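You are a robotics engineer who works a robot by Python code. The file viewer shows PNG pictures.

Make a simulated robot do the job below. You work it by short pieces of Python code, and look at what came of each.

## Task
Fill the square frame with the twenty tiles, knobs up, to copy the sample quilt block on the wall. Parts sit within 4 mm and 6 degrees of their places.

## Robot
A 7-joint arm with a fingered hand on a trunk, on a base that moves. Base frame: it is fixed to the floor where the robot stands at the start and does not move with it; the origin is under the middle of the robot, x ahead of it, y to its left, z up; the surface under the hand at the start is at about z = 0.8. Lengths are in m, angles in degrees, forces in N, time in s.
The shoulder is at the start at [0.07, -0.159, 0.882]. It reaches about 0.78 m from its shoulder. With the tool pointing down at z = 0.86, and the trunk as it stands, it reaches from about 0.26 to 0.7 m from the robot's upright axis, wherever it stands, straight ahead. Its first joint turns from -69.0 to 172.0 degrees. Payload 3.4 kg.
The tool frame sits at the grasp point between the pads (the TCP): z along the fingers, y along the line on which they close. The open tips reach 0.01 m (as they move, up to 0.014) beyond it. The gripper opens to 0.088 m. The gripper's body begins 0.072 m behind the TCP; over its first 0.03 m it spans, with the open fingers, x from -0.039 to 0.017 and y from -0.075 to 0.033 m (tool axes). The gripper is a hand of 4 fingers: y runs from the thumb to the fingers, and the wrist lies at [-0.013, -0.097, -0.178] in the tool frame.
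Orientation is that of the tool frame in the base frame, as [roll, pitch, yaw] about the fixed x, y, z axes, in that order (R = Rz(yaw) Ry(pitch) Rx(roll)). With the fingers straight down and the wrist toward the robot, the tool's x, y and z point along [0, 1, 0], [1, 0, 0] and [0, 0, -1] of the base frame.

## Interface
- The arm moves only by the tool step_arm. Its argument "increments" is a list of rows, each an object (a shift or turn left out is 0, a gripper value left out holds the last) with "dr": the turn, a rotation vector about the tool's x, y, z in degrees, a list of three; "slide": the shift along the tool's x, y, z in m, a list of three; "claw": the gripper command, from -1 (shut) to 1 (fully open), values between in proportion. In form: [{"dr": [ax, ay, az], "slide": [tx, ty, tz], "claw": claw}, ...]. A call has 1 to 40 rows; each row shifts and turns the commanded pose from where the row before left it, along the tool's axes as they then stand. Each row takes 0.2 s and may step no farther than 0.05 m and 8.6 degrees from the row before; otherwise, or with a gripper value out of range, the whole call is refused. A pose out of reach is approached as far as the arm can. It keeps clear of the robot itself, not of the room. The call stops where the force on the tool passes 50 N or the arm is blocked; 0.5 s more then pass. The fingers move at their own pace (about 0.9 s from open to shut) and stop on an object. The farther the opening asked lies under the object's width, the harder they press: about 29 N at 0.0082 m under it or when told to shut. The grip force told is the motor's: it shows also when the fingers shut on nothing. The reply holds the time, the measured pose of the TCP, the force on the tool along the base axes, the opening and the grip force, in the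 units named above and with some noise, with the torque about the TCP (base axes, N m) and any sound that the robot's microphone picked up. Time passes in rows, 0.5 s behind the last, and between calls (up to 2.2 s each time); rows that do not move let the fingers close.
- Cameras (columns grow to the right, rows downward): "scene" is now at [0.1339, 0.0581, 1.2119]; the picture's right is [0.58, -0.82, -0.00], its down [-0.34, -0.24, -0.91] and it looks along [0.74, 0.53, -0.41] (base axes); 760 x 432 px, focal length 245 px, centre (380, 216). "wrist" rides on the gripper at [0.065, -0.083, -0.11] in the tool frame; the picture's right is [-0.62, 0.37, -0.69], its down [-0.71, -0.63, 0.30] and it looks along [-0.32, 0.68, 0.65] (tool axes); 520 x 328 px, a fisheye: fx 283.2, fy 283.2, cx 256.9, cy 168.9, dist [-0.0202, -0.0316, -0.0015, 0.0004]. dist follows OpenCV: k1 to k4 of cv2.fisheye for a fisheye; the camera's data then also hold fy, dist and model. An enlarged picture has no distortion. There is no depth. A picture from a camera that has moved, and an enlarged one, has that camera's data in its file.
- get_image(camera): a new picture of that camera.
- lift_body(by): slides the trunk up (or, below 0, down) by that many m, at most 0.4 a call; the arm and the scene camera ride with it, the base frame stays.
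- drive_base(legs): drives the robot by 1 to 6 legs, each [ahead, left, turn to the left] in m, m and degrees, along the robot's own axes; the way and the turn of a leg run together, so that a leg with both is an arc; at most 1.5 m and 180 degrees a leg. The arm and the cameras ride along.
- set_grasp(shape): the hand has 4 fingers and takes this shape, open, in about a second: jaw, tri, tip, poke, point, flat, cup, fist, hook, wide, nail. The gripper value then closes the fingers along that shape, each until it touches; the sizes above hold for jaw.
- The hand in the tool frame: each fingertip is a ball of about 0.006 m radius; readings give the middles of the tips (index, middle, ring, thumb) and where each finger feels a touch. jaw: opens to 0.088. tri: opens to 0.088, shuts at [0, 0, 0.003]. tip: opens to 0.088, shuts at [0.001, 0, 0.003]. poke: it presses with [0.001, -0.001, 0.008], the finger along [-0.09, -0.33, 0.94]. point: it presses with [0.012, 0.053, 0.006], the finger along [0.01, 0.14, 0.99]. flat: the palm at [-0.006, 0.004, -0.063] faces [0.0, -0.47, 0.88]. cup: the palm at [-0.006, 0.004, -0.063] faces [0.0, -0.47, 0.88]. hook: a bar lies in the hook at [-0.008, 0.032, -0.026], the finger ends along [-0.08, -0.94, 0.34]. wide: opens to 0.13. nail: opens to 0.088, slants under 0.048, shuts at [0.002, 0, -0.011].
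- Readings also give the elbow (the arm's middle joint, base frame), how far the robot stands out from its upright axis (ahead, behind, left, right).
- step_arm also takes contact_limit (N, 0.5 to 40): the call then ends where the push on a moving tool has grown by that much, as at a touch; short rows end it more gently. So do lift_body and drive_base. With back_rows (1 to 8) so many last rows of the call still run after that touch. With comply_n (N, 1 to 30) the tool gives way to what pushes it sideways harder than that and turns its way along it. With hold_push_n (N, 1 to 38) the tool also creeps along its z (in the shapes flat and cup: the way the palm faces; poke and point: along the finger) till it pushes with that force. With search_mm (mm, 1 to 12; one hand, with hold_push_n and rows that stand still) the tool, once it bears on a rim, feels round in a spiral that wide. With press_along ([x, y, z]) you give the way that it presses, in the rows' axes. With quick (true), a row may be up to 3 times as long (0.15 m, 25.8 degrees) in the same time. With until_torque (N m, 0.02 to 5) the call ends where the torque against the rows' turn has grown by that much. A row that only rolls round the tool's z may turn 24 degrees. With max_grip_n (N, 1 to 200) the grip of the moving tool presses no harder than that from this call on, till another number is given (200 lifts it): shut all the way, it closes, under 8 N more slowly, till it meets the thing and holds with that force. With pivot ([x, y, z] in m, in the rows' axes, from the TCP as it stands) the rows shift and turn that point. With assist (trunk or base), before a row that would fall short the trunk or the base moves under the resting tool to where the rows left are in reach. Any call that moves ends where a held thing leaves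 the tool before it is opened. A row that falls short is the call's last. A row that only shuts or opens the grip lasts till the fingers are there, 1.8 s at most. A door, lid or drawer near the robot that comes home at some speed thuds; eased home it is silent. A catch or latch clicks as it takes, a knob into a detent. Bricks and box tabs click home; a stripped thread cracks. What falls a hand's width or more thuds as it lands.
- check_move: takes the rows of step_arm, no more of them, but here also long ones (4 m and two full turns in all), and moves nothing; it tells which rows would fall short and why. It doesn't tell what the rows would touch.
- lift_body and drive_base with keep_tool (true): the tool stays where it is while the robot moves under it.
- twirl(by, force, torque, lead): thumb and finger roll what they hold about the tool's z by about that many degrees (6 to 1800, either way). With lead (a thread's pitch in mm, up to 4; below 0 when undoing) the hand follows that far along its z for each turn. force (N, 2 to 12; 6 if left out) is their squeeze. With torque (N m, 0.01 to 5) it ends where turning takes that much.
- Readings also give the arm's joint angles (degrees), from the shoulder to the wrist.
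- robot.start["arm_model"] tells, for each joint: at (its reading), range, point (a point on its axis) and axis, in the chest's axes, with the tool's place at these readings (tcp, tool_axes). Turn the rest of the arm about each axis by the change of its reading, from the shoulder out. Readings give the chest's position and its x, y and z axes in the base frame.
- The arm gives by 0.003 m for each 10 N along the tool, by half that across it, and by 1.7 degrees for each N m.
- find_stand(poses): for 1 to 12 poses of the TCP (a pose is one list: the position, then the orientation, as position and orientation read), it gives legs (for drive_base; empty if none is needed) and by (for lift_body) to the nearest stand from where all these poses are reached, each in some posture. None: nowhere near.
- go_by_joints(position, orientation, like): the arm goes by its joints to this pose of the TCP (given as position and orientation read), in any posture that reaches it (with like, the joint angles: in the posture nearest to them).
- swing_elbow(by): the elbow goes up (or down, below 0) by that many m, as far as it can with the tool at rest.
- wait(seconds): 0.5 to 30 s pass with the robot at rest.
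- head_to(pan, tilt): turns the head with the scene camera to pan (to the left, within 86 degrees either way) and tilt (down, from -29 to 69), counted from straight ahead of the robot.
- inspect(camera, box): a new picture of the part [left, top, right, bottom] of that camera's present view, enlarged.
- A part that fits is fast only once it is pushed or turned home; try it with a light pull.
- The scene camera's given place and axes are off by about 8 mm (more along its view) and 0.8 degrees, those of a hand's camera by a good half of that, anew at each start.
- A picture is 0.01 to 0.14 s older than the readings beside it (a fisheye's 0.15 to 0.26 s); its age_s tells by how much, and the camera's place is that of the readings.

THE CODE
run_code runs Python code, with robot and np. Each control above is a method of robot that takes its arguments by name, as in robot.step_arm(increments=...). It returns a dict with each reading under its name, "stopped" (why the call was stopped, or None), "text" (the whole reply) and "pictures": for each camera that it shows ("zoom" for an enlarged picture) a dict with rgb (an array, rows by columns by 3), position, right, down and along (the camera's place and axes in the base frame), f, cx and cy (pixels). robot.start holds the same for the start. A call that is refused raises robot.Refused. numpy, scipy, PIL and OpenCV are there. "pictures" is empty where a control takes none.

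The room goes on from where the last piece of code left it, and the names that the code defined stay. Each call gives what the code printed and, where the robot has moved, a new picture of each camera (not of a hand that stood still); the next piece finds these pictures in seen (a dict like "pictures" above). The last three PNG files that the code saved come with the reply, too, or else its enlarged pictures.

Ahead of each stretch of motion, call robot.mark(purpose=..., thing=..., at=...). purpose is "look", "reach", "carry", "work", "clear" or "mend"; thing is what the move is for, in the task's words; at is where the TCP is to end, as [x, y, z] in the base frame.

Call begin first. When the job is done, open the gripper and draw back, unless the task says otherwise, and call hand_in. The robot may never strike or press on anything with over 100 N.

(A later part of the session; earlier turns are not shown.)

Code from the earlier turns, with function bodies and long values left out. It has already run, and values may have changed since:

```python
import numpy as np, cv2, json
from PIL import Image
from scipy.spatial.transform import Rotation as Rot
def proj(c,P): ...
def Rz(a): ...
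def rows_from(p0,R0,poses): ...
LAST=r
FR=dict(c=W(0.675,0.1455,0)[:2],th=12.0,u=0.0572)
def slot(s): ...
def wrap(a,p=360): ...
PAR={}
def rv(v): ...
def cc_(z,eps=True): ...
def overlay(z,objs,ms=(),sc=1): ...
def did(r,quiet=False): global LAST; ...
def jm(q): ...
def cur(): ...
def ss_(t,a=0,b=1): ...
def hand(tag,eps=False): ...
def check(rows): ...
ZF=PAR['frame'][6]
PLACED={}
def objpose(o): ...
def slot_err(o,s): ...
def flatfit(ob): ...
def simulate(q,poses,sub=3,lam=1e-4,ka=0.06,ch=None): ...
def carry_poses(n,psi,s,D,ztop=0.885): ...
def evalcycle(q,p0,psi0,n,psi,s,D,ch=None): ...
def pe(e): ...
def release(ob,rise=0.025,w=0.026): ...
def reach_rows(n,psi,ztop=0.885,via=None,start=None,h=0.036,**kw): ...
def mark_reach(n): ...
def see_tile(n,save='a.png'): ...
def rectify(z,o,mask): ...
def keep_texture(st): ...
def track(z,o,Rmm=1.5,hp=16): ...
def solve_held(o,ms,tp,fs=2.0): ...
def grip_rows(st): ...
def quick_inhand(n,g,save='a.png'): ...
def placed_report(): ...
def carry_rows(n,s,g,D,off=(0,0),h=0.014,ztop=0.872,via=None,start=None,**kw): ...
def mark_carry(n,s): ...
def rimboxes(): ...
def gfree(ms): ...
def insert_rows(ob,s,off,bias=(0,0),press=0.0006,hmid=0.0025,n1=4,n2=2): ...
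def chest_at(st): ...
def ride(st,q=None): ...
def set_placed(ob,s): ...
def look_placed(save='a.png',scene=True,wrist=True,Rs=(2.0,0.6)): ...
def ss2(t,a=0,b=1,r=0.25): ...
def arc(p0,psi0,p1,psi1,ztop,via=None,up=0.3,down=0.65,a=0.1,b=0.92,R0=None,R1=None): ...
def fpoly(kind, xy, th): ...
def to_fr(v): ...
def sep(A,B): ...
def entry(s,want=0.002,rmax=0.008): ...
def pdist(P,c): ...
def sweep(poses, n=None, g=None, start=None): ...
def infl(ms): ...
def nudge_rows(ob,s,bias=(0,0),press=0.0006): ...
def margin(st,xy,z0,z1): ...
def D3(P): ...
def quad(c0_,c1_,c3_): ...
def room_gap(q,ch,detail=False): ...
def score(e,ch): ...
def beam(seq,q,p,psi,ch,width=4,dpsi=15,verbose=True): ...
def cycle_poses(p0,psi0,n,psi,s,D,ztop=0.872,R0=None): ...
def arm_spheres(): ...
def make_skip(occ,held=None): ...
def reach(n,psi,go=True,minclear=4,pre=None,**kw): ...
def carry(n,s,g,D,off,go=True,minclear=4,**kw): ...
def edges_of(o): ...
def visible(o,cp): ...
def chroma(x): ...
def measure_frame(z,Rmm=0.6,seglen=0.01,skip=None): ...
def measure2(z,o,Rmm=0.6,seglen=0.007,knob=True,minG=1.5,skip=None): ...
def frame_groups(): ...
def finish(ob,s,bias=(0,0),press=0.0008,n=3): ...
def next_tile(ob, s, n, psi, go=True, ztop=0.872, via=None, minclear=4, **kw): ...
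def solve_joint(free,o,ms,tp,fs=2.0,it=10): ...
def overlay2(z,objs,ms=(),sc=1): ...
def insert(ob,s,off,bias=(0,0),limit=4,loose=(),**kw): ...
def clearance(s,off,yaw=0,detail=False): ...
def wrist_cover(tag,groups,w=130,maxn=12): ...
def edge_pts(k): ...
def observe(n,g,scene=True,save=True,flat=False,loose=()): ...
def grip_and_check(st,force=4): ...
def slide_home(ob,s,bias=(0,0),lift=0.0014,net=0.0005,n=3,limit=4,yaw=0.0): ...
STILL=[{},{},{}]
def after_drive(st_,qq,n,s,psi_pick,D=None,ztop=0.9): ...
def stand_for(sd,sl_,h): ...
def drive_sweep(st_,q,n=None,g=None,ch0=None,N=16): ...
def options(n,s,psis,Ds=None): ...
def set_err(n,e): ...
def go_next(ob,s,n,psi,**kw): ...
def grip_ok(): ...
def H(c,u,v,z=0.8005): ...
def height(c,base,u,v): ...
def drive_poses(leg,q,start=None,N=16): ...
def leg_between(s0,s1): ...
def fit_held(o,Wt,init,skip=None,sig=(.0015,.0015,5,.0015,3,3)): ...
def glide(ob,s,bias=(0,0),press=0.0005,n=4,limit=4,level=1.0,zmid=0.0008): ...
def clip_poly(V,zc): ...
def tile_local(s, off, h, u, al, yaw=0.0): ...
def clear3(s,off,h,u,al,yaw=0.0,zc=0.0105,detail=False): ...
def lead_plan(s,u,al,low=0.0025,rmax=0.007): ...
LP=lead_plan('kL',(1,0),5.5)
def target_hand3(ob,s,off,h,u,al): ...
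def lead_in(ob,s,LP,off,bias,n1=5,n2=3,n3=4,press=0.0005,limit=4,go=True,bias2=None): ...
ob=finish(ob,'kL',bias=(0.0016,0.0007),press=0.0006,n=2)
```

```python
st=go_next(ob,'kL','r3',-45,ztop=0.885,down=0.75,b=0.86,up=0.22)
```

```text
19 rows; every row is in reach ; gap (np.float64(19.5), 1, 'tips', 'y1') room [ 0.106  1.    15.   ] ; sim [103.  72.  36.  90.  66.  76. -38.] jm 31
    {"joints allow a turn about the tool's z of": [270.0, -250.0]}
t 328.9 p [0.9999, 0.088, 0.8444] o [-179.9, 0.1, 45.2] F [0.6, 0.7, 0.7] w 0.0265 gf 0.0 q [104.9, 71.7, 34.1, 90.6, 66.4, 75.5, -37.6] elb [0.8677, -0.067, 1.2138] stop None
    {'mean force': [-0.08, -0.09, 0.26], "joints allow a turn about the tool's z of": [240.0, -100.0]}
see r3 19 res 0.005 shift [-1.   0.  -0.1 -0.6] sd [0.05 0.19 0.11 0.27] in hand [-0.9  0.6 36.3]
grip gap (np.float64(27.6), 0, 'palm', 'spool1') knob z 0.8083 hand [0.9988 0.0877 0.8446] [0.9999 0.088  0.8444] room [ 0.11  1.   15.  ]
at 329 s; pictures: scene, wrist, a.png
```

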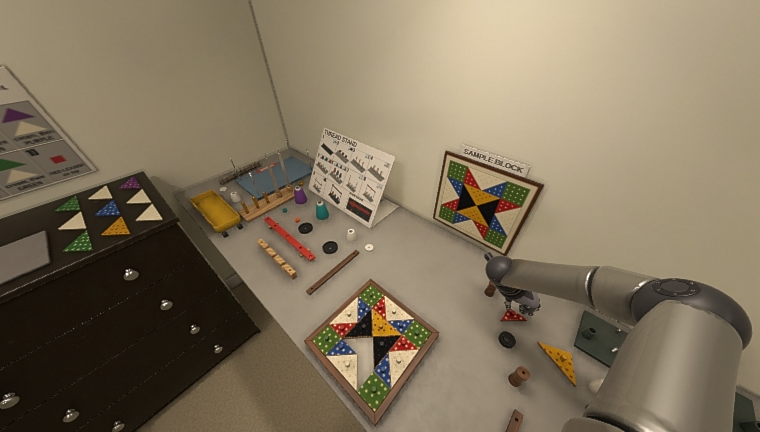

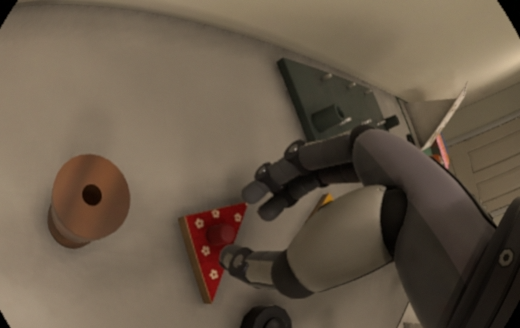

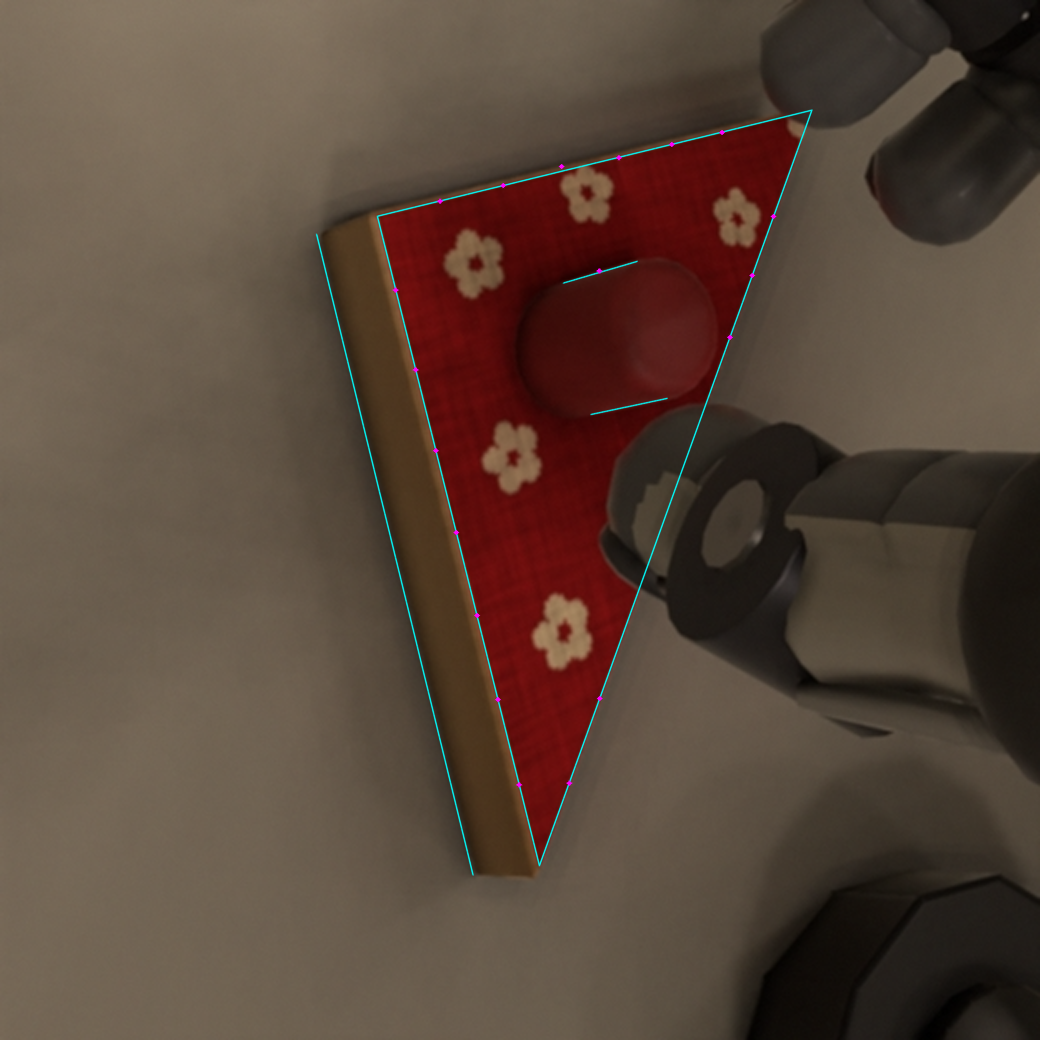

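```python
g=grip_and_check(st,force=5)
LP=lead_plan('rB',(-1,0),9.5)
if grip_ok(): ob=carry('r3','rB',g,-87,(0.0045,0.0025),ztop=0.885,up=0.22,down=0.7,b=0.86,a=0.1,h=0.018)
```

```text
t 331.8 p [0.9996, 0.0893, 0.821] o [-179.9, -0.2, 45.1] F [0.0, 0.3, 0.6] w 0.004 gf 3.3 q [100.0, 68.4, 33.9, 87.4, 67.5, 70.9, -35.2] elb [0.8653, -0.0527, 1.2091] stop None
    {'mean force': [0.17, 0.08, 0.15], 'touch': [[0.0031, 0.003, 0.0034], [-0.0051, 0.004, 0.004], None, [-0.0014, -0.0069, 0.0026]], "joints allow a turn about the tool's z of": [90.0, -90.0]}
in hand [-1.8 -1.4 12.4] turn vs expected [-0.3  0.1 -0.1] pts 12 7 res 0.14 sd [0.04 0.14 0.33 0.2  0.46 0.44]
rB u [-1.  0.] al 9.5 h 8.8 off [4. 2.] {'gBR': 3.5, 'bR': 4.6, 'wB': 3.4, 'kR': 3.4} corner z [11.6 11.6  2.5]
20 rows; every row is in reach ; gap (np.float64(12.2), 18, 'tips', 'g4') room [ 0.108  1.    15.   ] ; sim [ 88.  31.  59.  98. 125.  65.  70.] jm 23
t 336.5 p [0.5771, 0.2259, 0.8513] o [179.9, -0.3, -42.2] F [-0.3, 0.0, 0.0] w 0.005 gf 5.2 q [86.2, 31.2, 59.9, 96.5, 123.4, 66.0, 69.5] elb [0.7918, 0.12, 1.1843] stop None
    {'mean force': [-0.14, -0.1, -0.19], 'touch': [[0.0028, 0.0027, 0.0031], [-0.0048, 0.0038, 0.0027], None, [-0.001, -0.0074, 0.0016]], "joints allow a turn about the tool's z of": [70.0, -360.0]}
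obs r3@w173 frame 37 30 laid 581 unseen ['bL', 'gTL', 'rT'] e [ 0.9 -1.   0.6] | tile 11 9 0 res 0.57 shift [-0.2 -0.2  0.2 -0.1 -0.1 -0.1] sd [0.17 0.1  0.45 0.23 0.57 0.56]
   in hand [-2.  -1.2 12.3] turned [ 2.  -0.7  2.7]
slot error [ 5.85  1.96 -2.6  17.19  1.58 -0.6 ]
rR[0.6, -0.8, 0.4] bL[-0.8, 0.2, -0.2] wR[0.6, -0.0, 0.4] gTR[-0.2, 0.0, -0.4] gTL[0.1, 0.3, 0.3] wT[0.6, -0.6, 0.0] bT[-0.4, 0.4, -0.4] rT[1.1, -1.3, 1.0] yT[0.8, -1.3, -0.6] wL[-0.3, 0.5, -0.2] gBR[-0.6, -0.8, 0.2] bR[-1.5, -1.2, 0.7] wB[-1.0, -1.1, -0.0] kR[-0.3, -1.0, -0.4] gBL[-0.8, 0.8, -0.0] rL[1.4, 1.0, -0.2] bB[-1.5, 0.9, 1.2] kL[1.1, -0.2, 0.2]
at 337 s; pictures: scene, wrist, a.png
```

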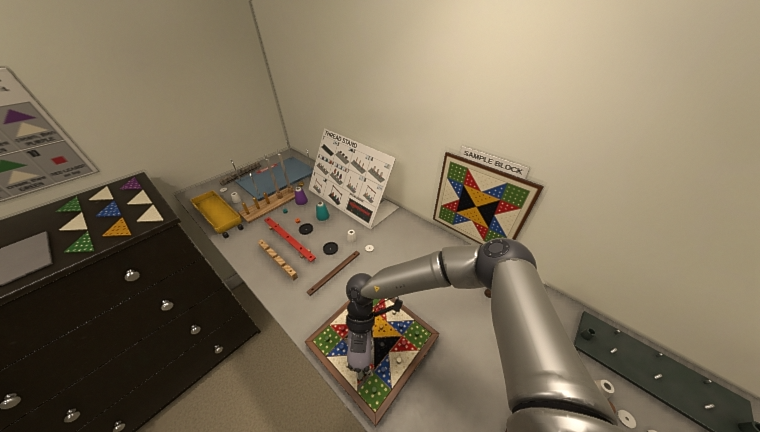

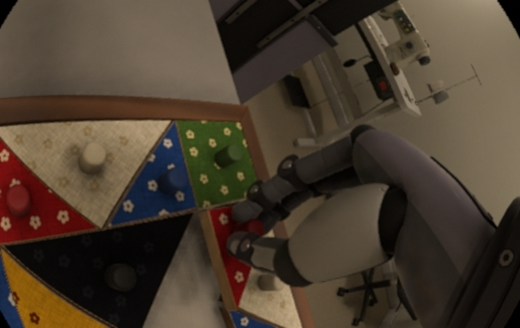

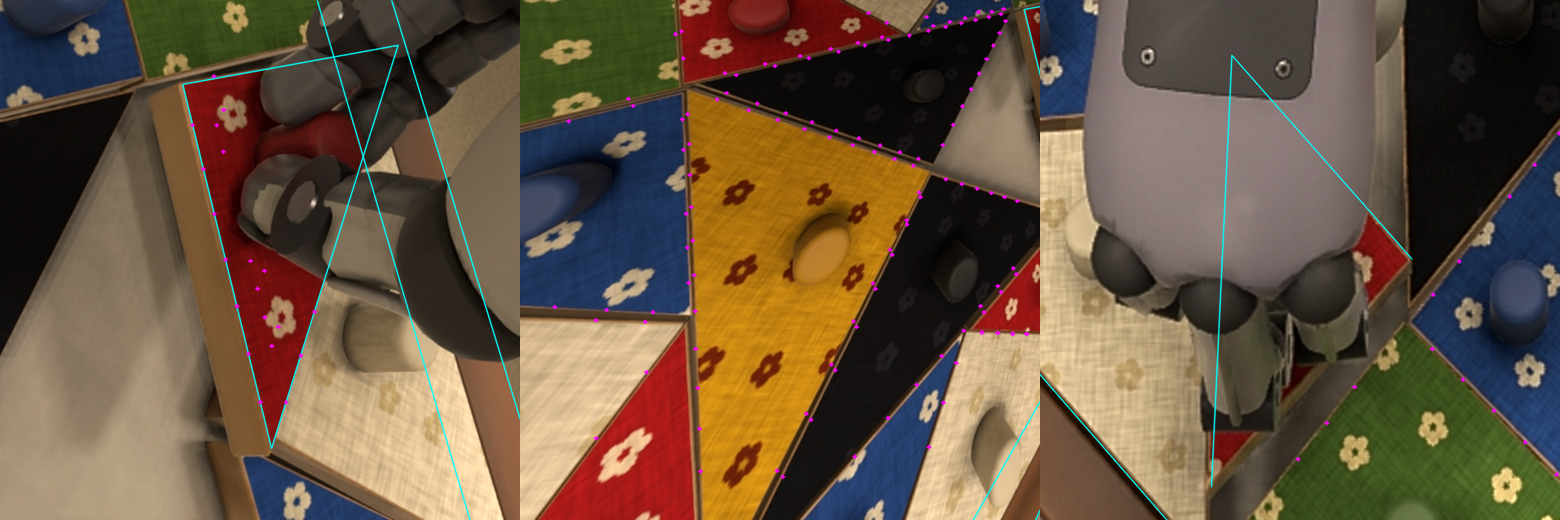

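```python
ob=lead_in(ob,'rB',LP,(0.0048,0.0020),(-0.0010,-0.0009),n1=5,n2=3,n3=4,bias2=(-0.0013,-0.0009))
```

```text
A {'gBR': 3.7, 'bR': 4.4, 'wB': 3.8, 'kR': 3.2} B {'wall': 2.7, 'gBR': 0.8, 'bR': 5.7, 'wB': 1.8} C {'wall': 0.3, 'gBR': 0.8, 'bR': 1.5, 'wB': 0.6, 'kR': 2.6, 'bB': 3.7}
every row is in reach jm 40 [ 88.  25.  57.  97. 119.  66.  78.]
t 339.7 p [0.5676, 0.2235, 0.8358] o [178.4, -0.5, -39.7] F [0.0, -0.5, 0.0] w 0.005 gf 4.7 q [83.5, 28.4, 59.6, 92.9, 123.8, 67.0, 66.6] elb [0.7811, 0.1265, 1.1727] stop None
    {'mean force': [0.41, 0.07, 0.15], 'touch': [[0.002, 0.0018, 0.0031], [-0.0058, 0.0036, 0.0034], None, [-0.0023, -0.0073, 0.0015]], "joints allow a turn about the tool's z of": [70.0, -360.0]}
obs r3@w175 frame 19 30 laid 448 unseen ['bL', 'gTL', 'rT', 'wB'] e [ 1.2 -1.2  0.8] | tile 11 8 0 res 0.55 shift [ 0.  -0.1  0.  -0.2 -0.1 -0. ] sd [0.17 0.09 0.48 0.23 0.62 0.55]
   in hand [-2.8 -1.1 12.3] turned [-0.2 -0.2 -1.1]
slot error (free fit) [-1.48  0.58  1.   -0.01  0.18  0.37]
rR[0.6, -0.9, 0.3] bL[-0.8, 0.2, -0.2] wR[0.7, -0.0, 0.3] gTR[-0.2, 0.0, -0.3] gTL[0.1, 0.3, 0.3] wT[0.6, -0.5, 0.0] bT[-0.4, 0.5, -0.4] rT[1.1, -1.3, 1.0] yT[0.7, -1.3, -0.5] wL[-0.2, 0.4, -0.2] gBR[-0.5, -0.8, 0.4] bR[-1.5, -1.3, 0.7] wB[-1.0, -1.1, -0.0] kR[-0.2, -1.1, -0.4] gBL[-0.8, 0.7, 0.0] rL[1.3, 0.7, -0.2] bB[-1.3, 1.2, 1.1] kL[1.2, -0.4, 0.4]
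at 340 s; pictures: scene, wrist, a.png
```

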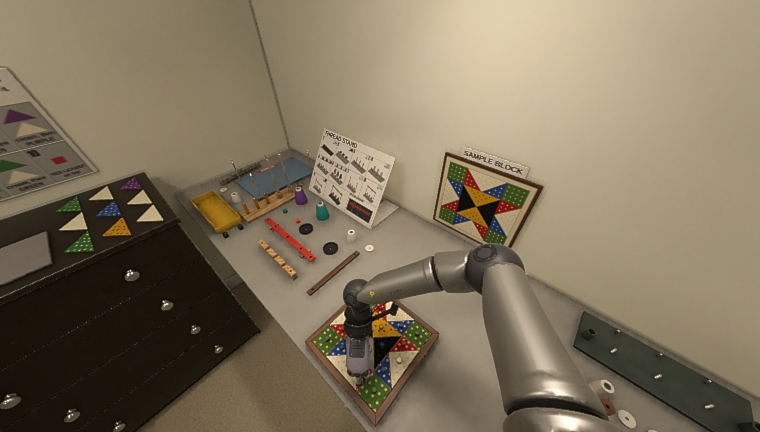

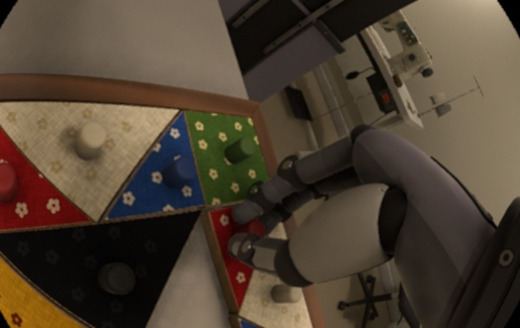

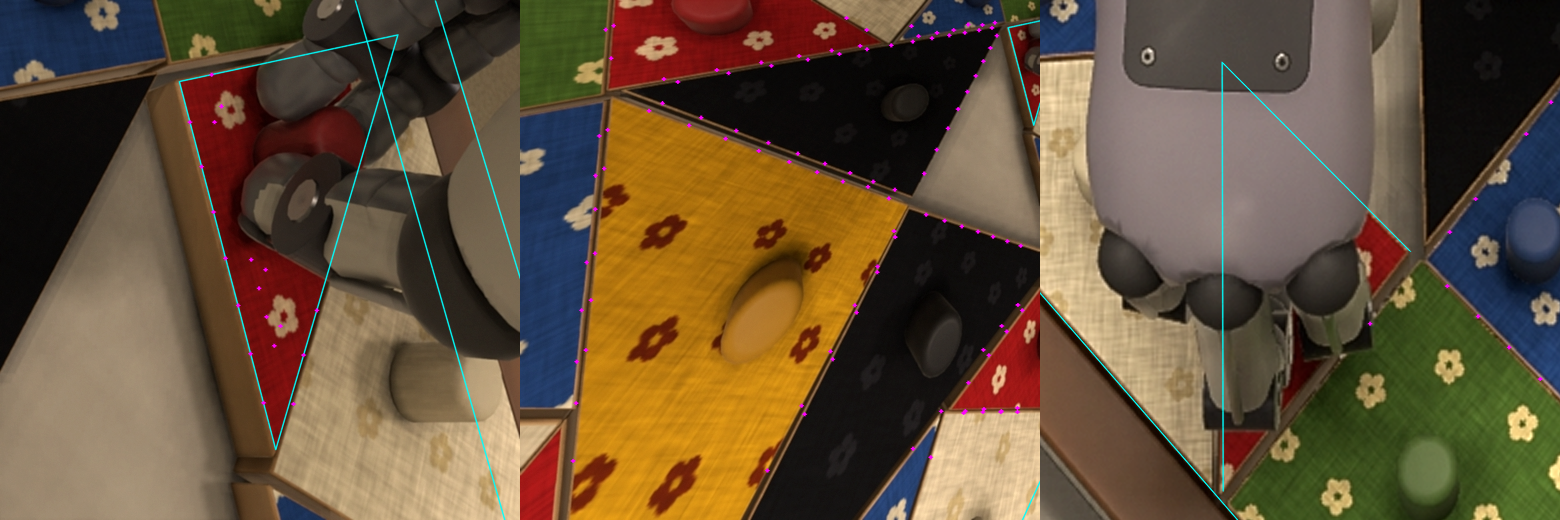

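```python
set_placed(ob,'rB'); entry('yB',0.003); lead_plan('yB',(1,0),9); lead_plan('yB',(1,0),11); del PLACED['r3']
options('y2','yB',range(-140,-40,10))
```

```text
entry yB [0. 0.] {'yT': 2.2, 'gBR': 2.3, 'bR': 3.2, 'wB': 2.2, 'kR': 1.3, 'gBL': 2.4, 'rL': 2.6, 'bB': 1.6, 'kL': 1.2, 'rB': 2.2} home {'yT': 2.2, 'gBR': 2.3, 'bR': 3.2, 'wB': 2.2, 'kR': 1.3, 'gBL': 2.4, 'rL': 2.6, 'bB': 1.6, 'kL': 1.2, 'rB': 2.2}
yB u [1. 0.] al 9 h 7.5 off [-2.  0.] {'yT': 4.9, 'wB': 3.6, 'kR': 3.6, 'bB': 3.0, 'kL': 3.5, 'rB': 3.7} corner z [ 2.5 11.2 11.2]
yB u [1. 0.] al 11 h 8.6 off [-3.  0.] {'kR': 4.7, 'kL': 4.6} corner z [ 2.5 13.1 13.1]
7.2 gap 68 body 204 step 13 ['24.9', '0', 'ring', 'cone2'] y2 yB psi -140 D 25 jm 22 32 q4 [ 58. 111.] err 0 trav 670 [86, 77, 40, 58, 122, 83, -3] [84, 20, 59, 77, 125, 78, 48]
7.3 gap 66 body 206 step 12 ['16.9', '0', 'ring', 'cone2'] y2 yB psi -130 D 25 jm 21 33 q4 [ 63. 111.] err 0 trav 665 [89, 78, 39, 63, 114, 82, -7] [84, 18, 59, 76, 121, 82, 42]
7.4 gap 68 body 208 step 13 ['13.2', '0', 'ring', 'cone2'] y2 yB psi -120 D 25 jm 20 30 q4 [ 68. 111.] err 0 trav 664 [92, 80, 39, 68, 106, 82, -10] [84, 16, 59, 76, 117, 85, 37]
7.5 gap 73 body 208 step 13 ['13.2', '0', 'ring', 'cone2'] y2 yB psi -110 D 25 jm 19 27 q4 [ 73. 111.] err 0 trav 667 [95, 82, 38, 73, 98, 81, -13] [84, 14, 59, 77, 113, 88, 31]
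7.7 gap 78 body 207 step 14 ['13.2', '0', 'ring', 'cone2'] y2 yB psi -100 D 25 jm 19 25 q4 [ 78. 111.] err 0 trav 677 [98, 84, 36, 78, 90, 80, -16] [84, 12, 59, 78, 109, 90, 26]
8.1 gap 75 body 205 step 15 ['13.4', '0', 'ring', 'cone2'] y2 yB psi -90 D 25 jm 19 24 q4 [ 80. 113.] err 0 trav 695 [101, 86, 35, 84, 81, 80, -19] [84, 11, 59, 80, 104, 91, 20]
8.5 gap 70 body 196 step 16 ['13.2', '0', 'ring', 'cone2'] y2 yB psi -80 D 25 jm 18 23 q4 [ 83. 116.] err 0 trav 719 [104, 89, 33, 89, 72, 80, -24] [84, 11, 58, 83, 99, 92, 15]
8.9 gap 63 body 182 step 18 ['13.2', '0', 'ring', 'cone2'] y2 yB psi -70 D 25 jm 19 22 q4 [ 86. 120.] err 0 trav 746 [106, 93, 32, 93, 63, 80, -29] [85, 10, 58, 86, 94, 93, 10]
9.3 gap 57 body 167 step 20 ['13.2', '0', 'ring', 'cone2'] y2 yB psi -60 D 25 jm 18 22 q4 [ 90. 123.] err 0 trav 777 [109, 98, 32, 97, 54, 79, -36] [85, 10, 57, 90, 88, 93, 5]
9.7 gap 45 body 151 step 22 ['13.2', '0', 'ring', 'cone2'] y2 yB psi -50 D 25 jm 18 22 q4 [ 94. 127.] err 0 trav 818 [110, 103, 32, 101, 45, 78, -43] [86, 11, 56, 94, 83, 93, 0]
at 340 s; pictures: none, as the robot has not moved
```

```python
st=go_next(ob,'rB','y2',-132,ztop=0.897,down=0.78,b=0.84,up=0.25)
```

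```text
21 rows; every row is in reach ; gap (np.float64(9.0), 0, 'tips', 'g4') room [0.066 2.    0.   ] ; sim [ 94.  83.  42.  65. 110.  88.  -4.] jm 14
    {"joints allow a turn about the tool's z of": [70.0, -360.0]}
t 346.8 p [0.9962, -0.0603, 0.8454] o [180.0, -0.4, -42.0] F [-0.2, 0.0, -0.4] w 0.0255 gf 0.1 q [100.9, 83.8, 36.7, 67.2, 108.2, 88.9, -2.5] elb [0.8623, -0.1249, 1.1958] stop None
    {'mean force': [0.19, -0.04, -0.28], "joints allow a turn about the tool's z of": [200.0, -340.0]}
see y2 26 res 0.051 shift [ 1.9  1.6 -0.1  0.4] sd [0.15 0.05 0.08 0.27] in hand [-1.6 -2.  35.9]
grip gap (np.float64(18.8), 0, 'ring', 'cone2') knob z 0.8093 hand [ 0.9962 -0.0582  0.8453] [ 0.9962 -0.0603  0.8454] room [0.066 2.    0.   ]
at 347 s; pictures: scene, wrist, a.png
```

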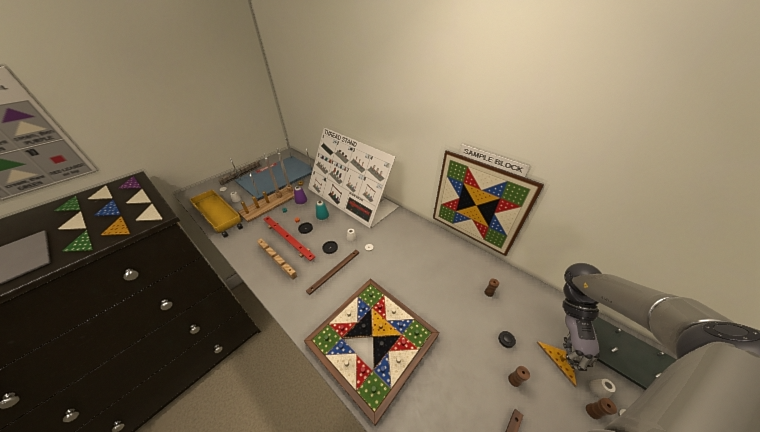

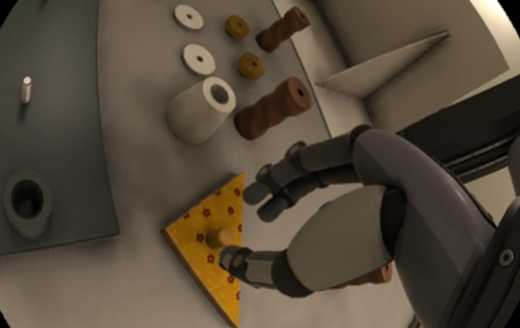

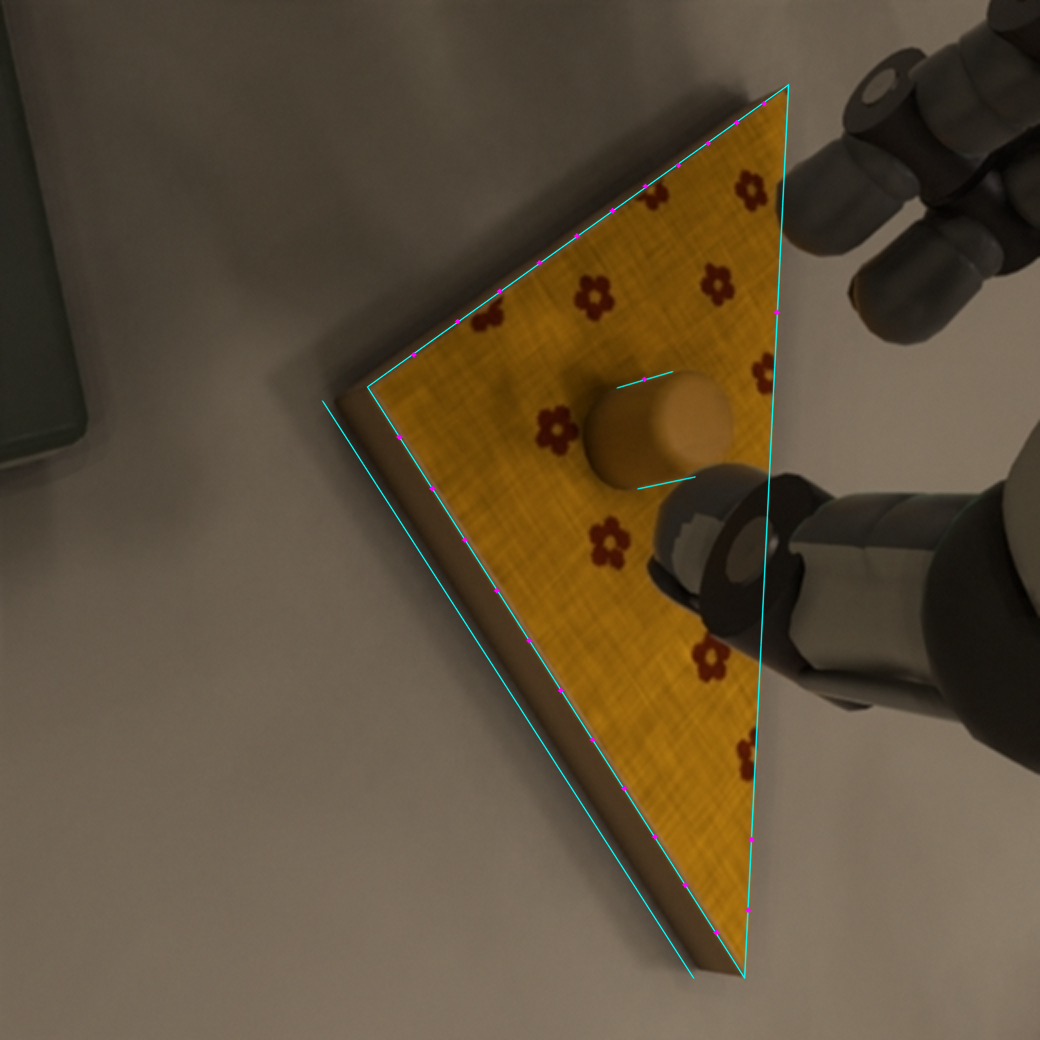

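```python
g=grip_and_check(st,force=5)
if grip_ok(): ob=carry('y2','yB',g,25,(-0.003,0.0),ztop=0.905,up=0.25,down=0.66,b=0.86,a=0.14,h=0.019)
```

```text
t 349.5 p [0.9978, -0.0572, 0.8217] o [179.9, 0.0, -42.1] F [-0.4, -0.1, -0.2] w 0.0066 gf 3.6 q [93.1, 78.2, 35.3, 61.9, 116.3, 83.4, -6.2] elb [0.8642, -0.0983, 1.1903] stop None
    {'mean force': [-0.05, -0.03, -0.1], 'touch': [[0.0026, 0.0018, 0.0038], [-0.0054, 0.004, 0.0024], None, [-0.0004, -0.0075, 0.002]], "joints allow a turn about the tool's z of": [80.0, -330.0]}
in hand [-0.6 -2.6 12. ] turn vs expected [ 0.3  0.3 -0.5] pts 26 52 res 0.33 sd [0.05 0.01 0.04 0.06 0.07 0.1 ]
23 rows; every row is in reach ; gap (np.float64(9.5), 20, 'tile', 'b3') room [0.064 2.    0.   ] ; sim [ 88.  19.  58.  80. 125.  81.  46.] jm 10
t 354.8 p [0.5978, 0.2706, 0.8558] o [179.8, 0.2, -17.3] F [-0.7, -0.2, -0.7] w 0.0042 gf 3.3 q [87.0, 20.1, 59.7, 80.8, 123.0, 82.3, 46.1] elb [0.7512, 0.1545, 1.1834] stop None
    {'mean force': [0.07, -0.27, -0.34], 'touch': [[0.0038, 0.0023, 0.0027], [-0.0043, 0.0043, 0.0043], None, [-0.0016, -0.0069, 0.0038]], "joints allow a turn about the tool's z of": [150.0, -360.0]}
obs y2@w179 frame 82 48 laid 1150 unseen [] e [ 1.   0.8 -0.5] | tile 51 48 0 res 0.75 shift [ 0.1 -0.1  0.  -0.2  0.1 -0.1] sd [0.08 0.07 0.06 0.09 0.12 0.11]
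   in hand [-0.6 -2.7 12.4] turned [1.8 2.5 5.7]
slot error [-2.74 -0.51 -5.49 20.05  1.   -2.92]
rR[0.7, -0.8, 0.3] bL[-0.8, -0.1, -0.1] wR[0.9, 0.0, 0.4] gTR[0.0, 0.2, -0.1] gTL[0.2, -0.0, 0.2] wT[0.7, -0.4, -0.0] bT[-0.4, 0.1, -0.6] rT[0.8, -1.5, 0.3] yT[0.8, -0.9, -0.6] wL[-0.2, 0.3, -0.2] gBR[-0.4, -0.7, 0.3] bR[-1.3, -1.2, 0.6] wB[-0.5, 0.8, -0.1] kR[-0.0, -1.2, -0.4] gBL[-0.7, 0.7, -0.0] rL[0.9, 1.4, -0.0] bB[-1.2, 1.2, 1.3] kL[1.1, -0.7, 0.1] rB[-1.8, 0.2, 1.1]
at 355 s; pictures: scene, wrist, a.png
```

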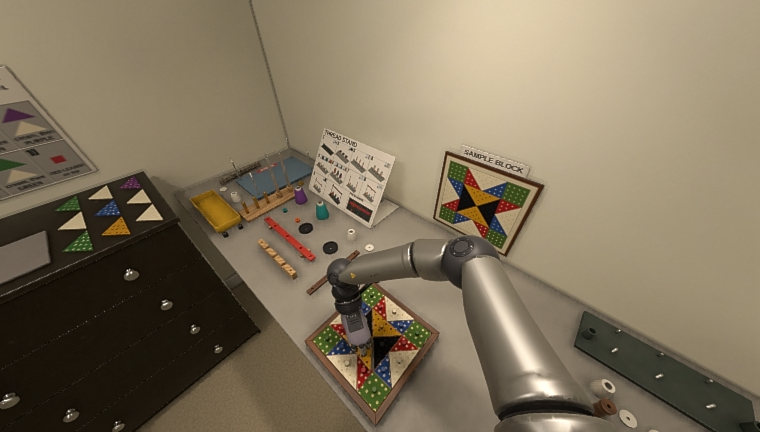

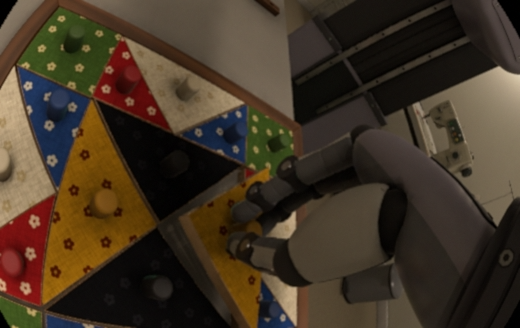

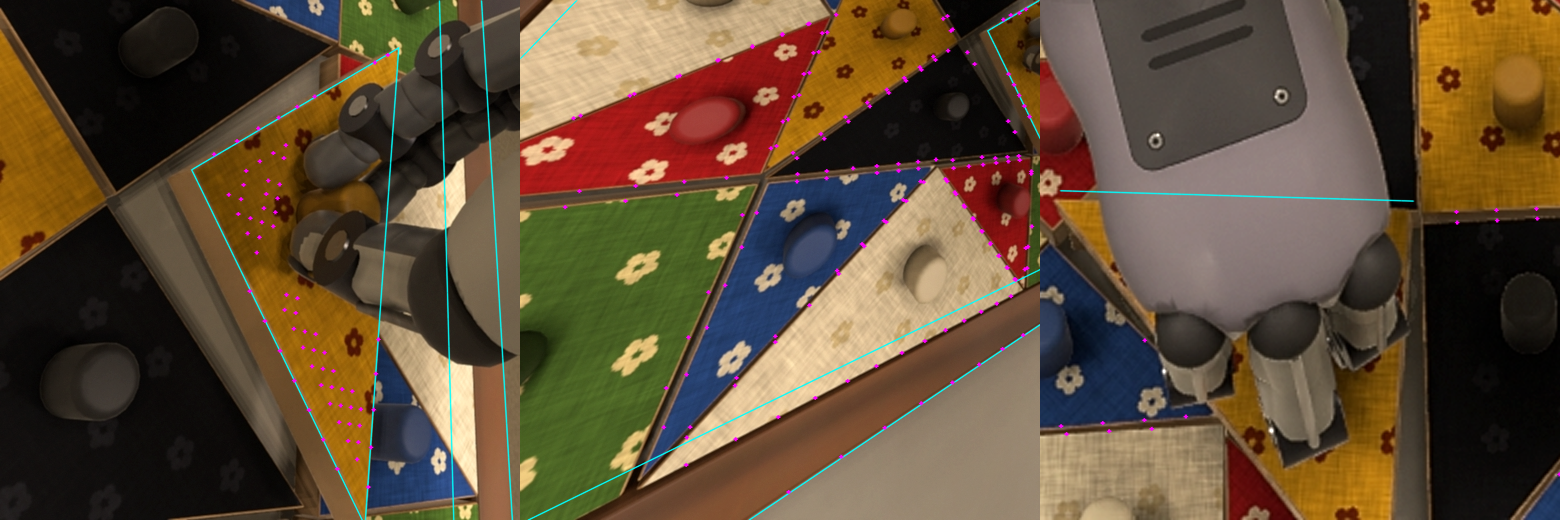

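```python
LP=lead_plan('yB',(1,0),10.5,low=0.003); entry('yB',0.003)
def dip(ob,s,LP,off,n1=6,limit=4):
    off=np.array(off,float); u,al,h=LP['u'],LP['al'],LP['h']; print('A',clear3(s,off,h,u,al,detail=True))
    H=hand(ob['tw'],True); pa,Ra=target_hand3(ob,s,off,h,u,al); w=Rot.from_matrix(Ra@H[1].T).as_rotvec(); poses=[]
    for i in range(1,n1+1):
        t=i/n1; a=ss_(t,0,0.6); poses.append((np.r_[H[0][:2]+(pa[:2]-H[0][:2])*a,H[0][2]+(pa[2]-H[0][2])*ss_(t,0.1,1.1)/ss_(1,0.1,1.1)],rv(w*a)@H[1]))
    rows=rows_from(*H,poses); c_=check(rows); Q=simulate(LAST['joint angles'],poses); print(c_,'jm',round(jm(Q).min()),Q[-1].round(0))
    assert c_.startswith('every')
    r=did(robot.step_arm(increments=rows+STILL,contact_limit=limit))
    if r['stopped']: did(robot.wait(seconds=0.5),True)
    ob2=observe(ob['n'],ob['g']); print('slot error (free fit)',slot_err(ob2['o'],s)); placed_report(); return ob2
ob=dip(ob,'yB',LP,(-0.0032,-0.0006))
```

```text
yB u [1. 0.] al 10.5 h 8.8 off [-3.  0.] {'yT': 5.7, 'kR': 4.8, 'kL': 4.4} corner z [ 3.  13.2 13.2]
entry yB [0. 0.] {'yT': 2.0, 'gBR': 2.3, 'bR': 3.1, 'wB': 1.7, 'kR': 1.5, 'gBL': 2.4, 'rL': 3.1, 'bB': 1.3, 'kL': 1.1, 'rB': 2.5} home {'yT': 2.0, 'gBR': 2.3, 'bR': 3.1, 'wB': 1.7, 'kR': 1.5, 'gBL': 2.4, 'rL': 3.1, 'bB': 1.3, 'kL': 1.1, 'rB': 2.5}
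A {'yT': 5.4, 'kR': 4.5, 'kL': 4.9}
every row is in reach jm 27 [ 81.  21.  63.  72. 127.  88.  28.]
t 356.8 p [0.6012, 0.2704, 0.8439] o [174.0, 12.0, -12.5] F [0.0, -0.1, 0.0] w 0.0042 gf 4.1 q [81.6, 21.3, 62.9, 72.4, 127.0, 87.6, 28.3] elb [0.7549, 0.1491, 1.1621] stop None
    {'mean force': [0.22, 0.23, 0.08], 'touch': [[0.0032, 0.0021, 0.003], [-0.0053, 0.004, 0.0037], None, [-0.0024, -0.0077, 0.0035]], "joints allow a turn about the tool's z of": [160.0, -360.0]}
obs y2@w181 frame 41 52 laid 1035 unseen [] e [ 0.8 -0.6  0.2] | tile 49 47 23 res 0.7 shift [ 0.1 -0.   0.1  0.1 -0.1  0.1] sd [0.09 0.07 0.07 0.08 0.13 0.11]
   in hand [-0.6 -2.7 12.5] turned [0.2 0.3 0. ]
slot error (free fit) [-1.59 -0.54 -0.23  8.88 -1.64  9.7 ]
rR[0.7, -0.7, 0.3] bL[-0.8, -0.3, -0.2] wR[0.9, 0.0, 0.4] gTR[0.1, 0.4, -0.1] gTL[0.3, -0.2, 0.2] wT[0.8, -0.4, -0.0] bT[-0.3, 0.1, -0.5] rT[0.7, -1.5, 0.4] yT[0.9, -0.9, -0.6] wL[-0.2, 0.3, -0.2] gBR[-0.4, -0.7, 0.3] bR[-1.2, -1.2, 0.7] wB[-0.6, 0.9, 0.0] kR[-0.0, -1.2, -0.3] gBL[-0.8, 0.7, -0.1] rL[0.9, 1.4, -0.1] bB[-1.2, 1.3, 1.2] kL[1.2, -0.8, 0.4] rB[-1.8, 0.2, 1.1]
at 357 s; pictures: scene, wrist, a.png
```

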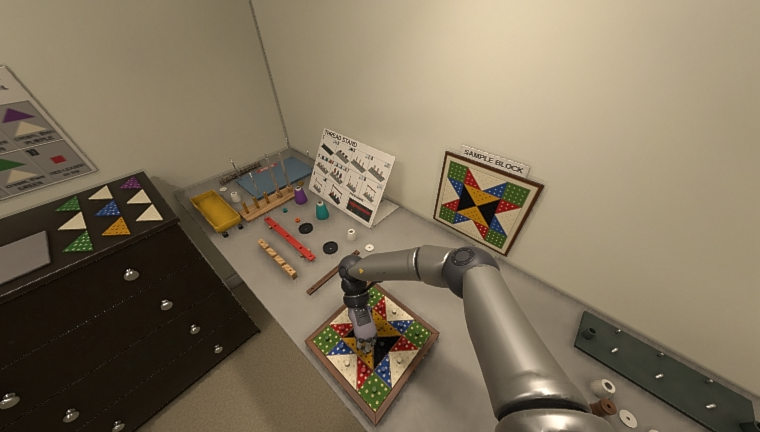

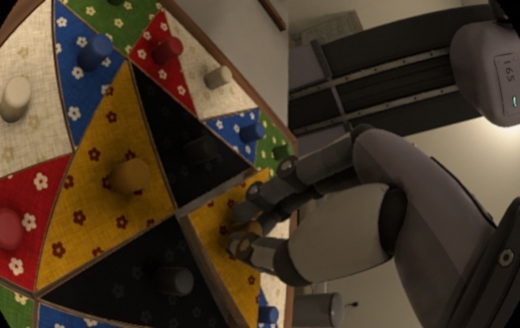

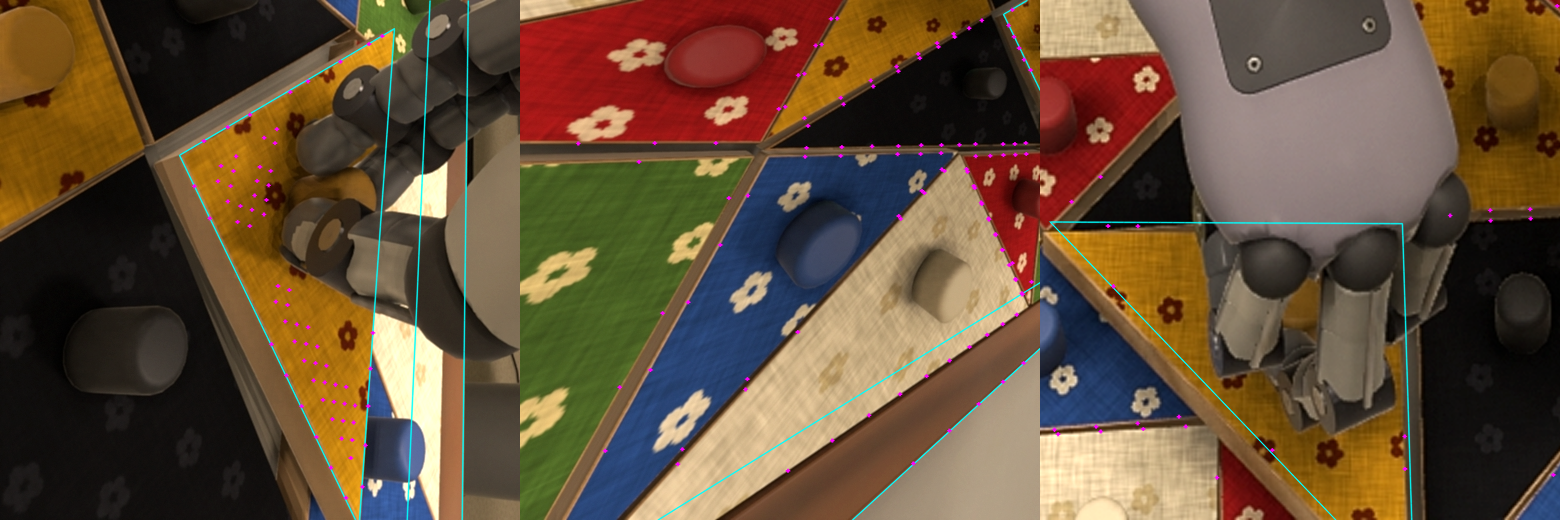

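```python
o=ob['o']; v0=PAR['o:'+o].copy(); cw=cc_(ob['Wt'][0])['position']; p0,_=objpose(o); print(cw-p0)
z=min(ob['Ss'],key=lambda z:np.linalg.norm(proj(z,p0)[0]-[380,216])); ims=[]
for s_ in (0.0,0.01,0.018):
    p1=p0+(p0-cw)*s_; PAR['o:'+o][:2]=p1[:2]; PAR['o:'+o][3]=p1[2]; im=overlay2(z,[o],[],2); u=(proj(cc_(z),p0)[0]*2).astype(int); x=np.clip(u[0]-260,0,1000); y=np.clip(u[1]-200,0,344); ims.append(im[y:y+520,x:x+520]); print(s_,slot_err(o,'yB'))
PAR['o:'+o][:]=v0
Image.fromarray(np.hstack(ims)).save('a.png')
Image.fromarray(overlay(ob['Wt'][0],[o],[],2)).save('b.png')
```

```text
[0.10483213 0.06658381 0.09234966]
0.0 [-1.59 -0.54 -0.23  8.88 -1.64  9.7 ]
0.01 [-2.75 -0.99 -0.23  7.96 -1.64  9.7 ]
0.018 [-3.67 -1.35 -0.23  7.22 -1.64  9.7 ]
at 357 s; pictures: a.png, b.png
```

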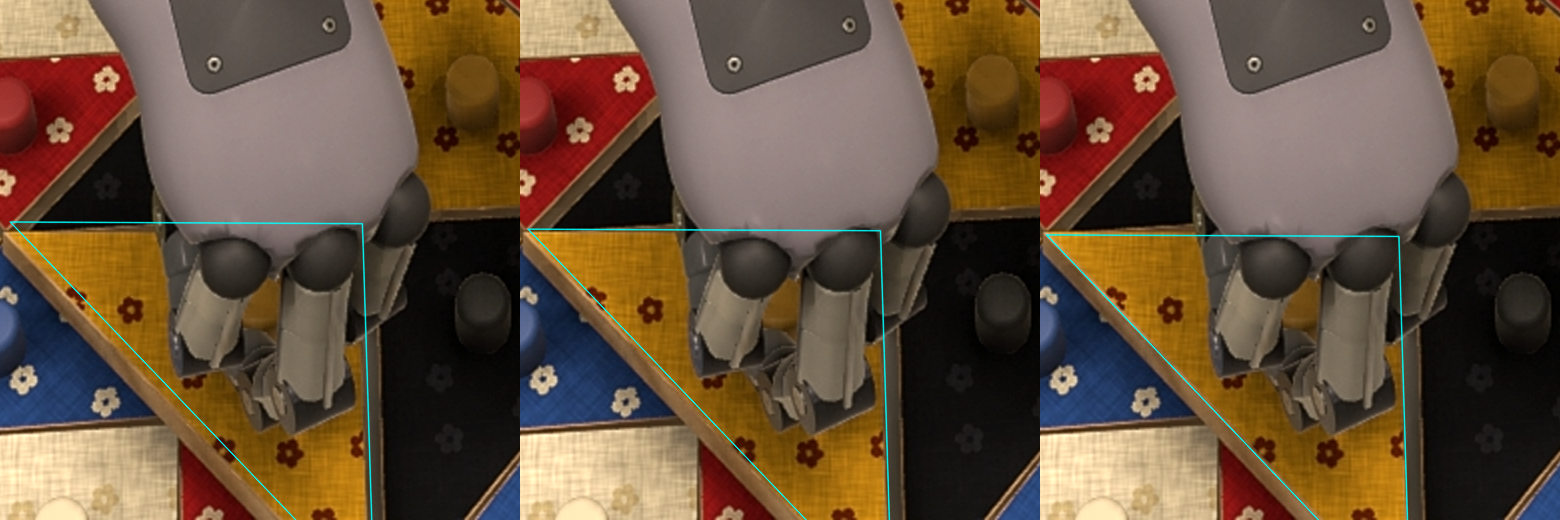

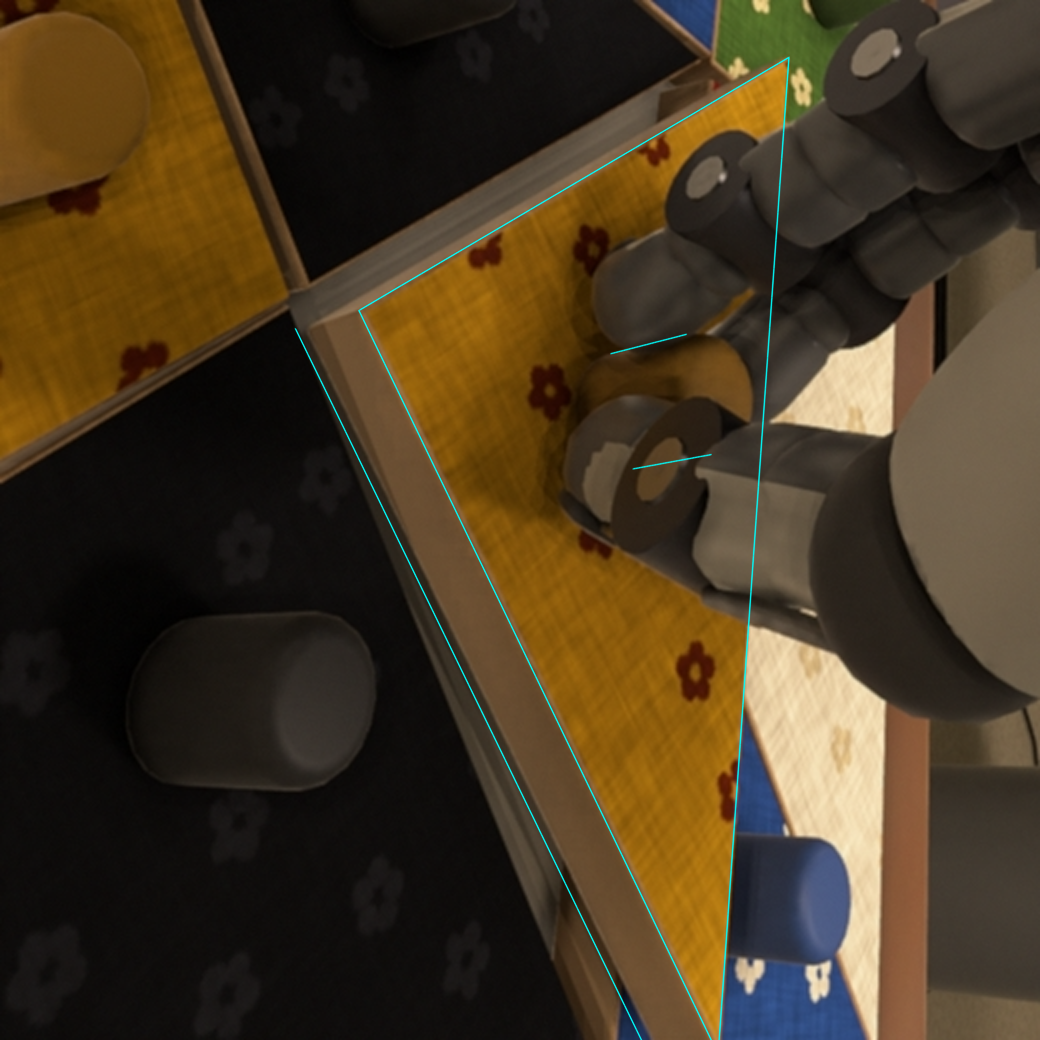

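```python
p1=p0+(p0-cw)*0.014; PAR['o:'+o][:2]=p1[:2]; PAR['o:'+o][3]=p1[2]; print(slot_err(o,'yB'))
s='yB'; u,al,h=LP['u'],10.0,0.0076; bias=np.array([0.0011,-0.0003]); b2=np.array([0.0008,-0.0003])
print('B',clear3(s,bias,h,u,al,detail=True),'mid',clear3(s,bias,h*0.6,u,al*0.6,detail=True),'C',clearance(s,b2,detail=True))
H_=hand(ob['tw'],True); pb,Rb=target_hand3(ob,s,bias,h,u,al); w=Rot.from_matrix(Rb@H_[1].T).as_rotvec(); print((pb-H_[0])*1e3,np.degrees(w))
poses=[(H_[0]+(pb-H_[0])*t,rv(w*t)@H_[1]) for t in (1/3,2/3,1)]
n3=5
for i in range(1,n3+1): t=i/n3; poses.append(target_hand3(ob,s,bias+(b2-bias)*t*t,h+(-0.0006-h)*t,u,al*(1-t)))
rows=rows_from(*H_,poses); c_=check(rows); print(c_); assert c_.startswith('every')
r=did(robot.step_arm(increments=rows+STILL,contact_limit=4))
if r['stopped']: did(robot.wait(seconds=0.5),True)
ob=observe('y2',ob['g'],loose=['kL','kR','bB','rB']); print('slot error (free fit)',slot_err(ob['o'],s)); placed_report()
o=ob['o']; cw=cc_(ob['Wt'][0])['position']; p0,_=objpose(o); p1=p0+(p0-cw)*0.014; PAR['o:'+o][:2]=p1[:2]; PAR['o:'+o][3]=p1[2]; print('corrected',slot_err(o,'yB'))
```

```text
[-3.21 -1.17 -0.23  7.59 -1.64  9.7 ]
B {'yT': 2.5, 'kR': 1.6, 'kL': 1.4} mid {'yT': 1.8, 'gBR': 1.9, 'bR': 2.8, 'wB': 2.0, 'kR': 1.1, 'gBL': 2.7, 'rL': 3.4, 'bB': 1.7, 'kL': 1.0, 'rB': 2.7} C {'yT': 1.2, 'gBR': 2.4, 'bR': 2.8, 'wB': 2.6, 'kR': 0.8, 'gBL': 2.7, 'rL': 3.4, 'bB': 2.2, 'kL': 0.6, 'rB': 3.3}
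[ 5.65870742  2.08148656 -0.13269491] [-0.25941572  0.11297224  0.24726577]
every row is in reach
t 359.2 p [0.6028, 0.2718, 0.8365] o [177.6, 3.2, -11.8] F [0.3, 0.0, -0.6] w 0.0042 gf 3.2 q [83.6, 18.2, 59.7, 74.7, 122.7, 85.0, 36.6] elb [0.744, 0.1596, 1.1675] stop None
    {'mean force': [-0.13, -0.5, 0.07], 'touch': [[0.0031, 0.0026, 0.0034], [-0.0046, 0.0034, 0.0041], None, [-0.0009, -0.0071, 0.0023]], "joints allow a turn about the tool's z of": [160.0, -360.0]}
obs y2@w183 frame 26 45 laid 993 unseen ['rL'] e [ 0.3  0.5 -0. ] | tile 58 49 0 res 0.64 shift [-0.  -0.1  0.1 -0.1 -0.1 -0. ] sd [0.08 0.08 0.07 0.09 0.12 0.1 ]
   in hand [-0.6 -2.7 12.4] turned [-0.   0.  -0.1]
slot error (free fit) [ 1.82  0.46  0.03  1.05 -0.19  0.19]
rR[0.7, -0.8, 0.3] bL[-0.8, -0.4, -0.2] wR[1.0, 0.0, 0.4] gTR[0.0, 0.4, 0.1] gTL[0.2, -0.3, 0.1] wT[0.7, -0.4, -0.0] bT[-0.3, 0.1, -0.5] rT[0.6, -1.8, 0.4] yT[0.8, -0.9, -0.6] wL[-0.0, 0.2, -0.4] gBR[-0.3, -0.6, 0.2] bR[-1.1, -1.2, 0.7] wB[-0.3, 1.0, -0.0] kR[0.1, -1.4, -0.2] gBL[-0.9, 0.7, -0.1] rL[0.9, 1.4, -0.1] bB[-1.1, 1.2, 1.1] kL[1.4, -0.7, 0.3] rB[-1.2, 0.2, 1.2]
corrected [ 0.44 -0.18  0.03 -0.49 -0.19  0.19]
at 359 s; pictures: scene, wrist, a.png
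```

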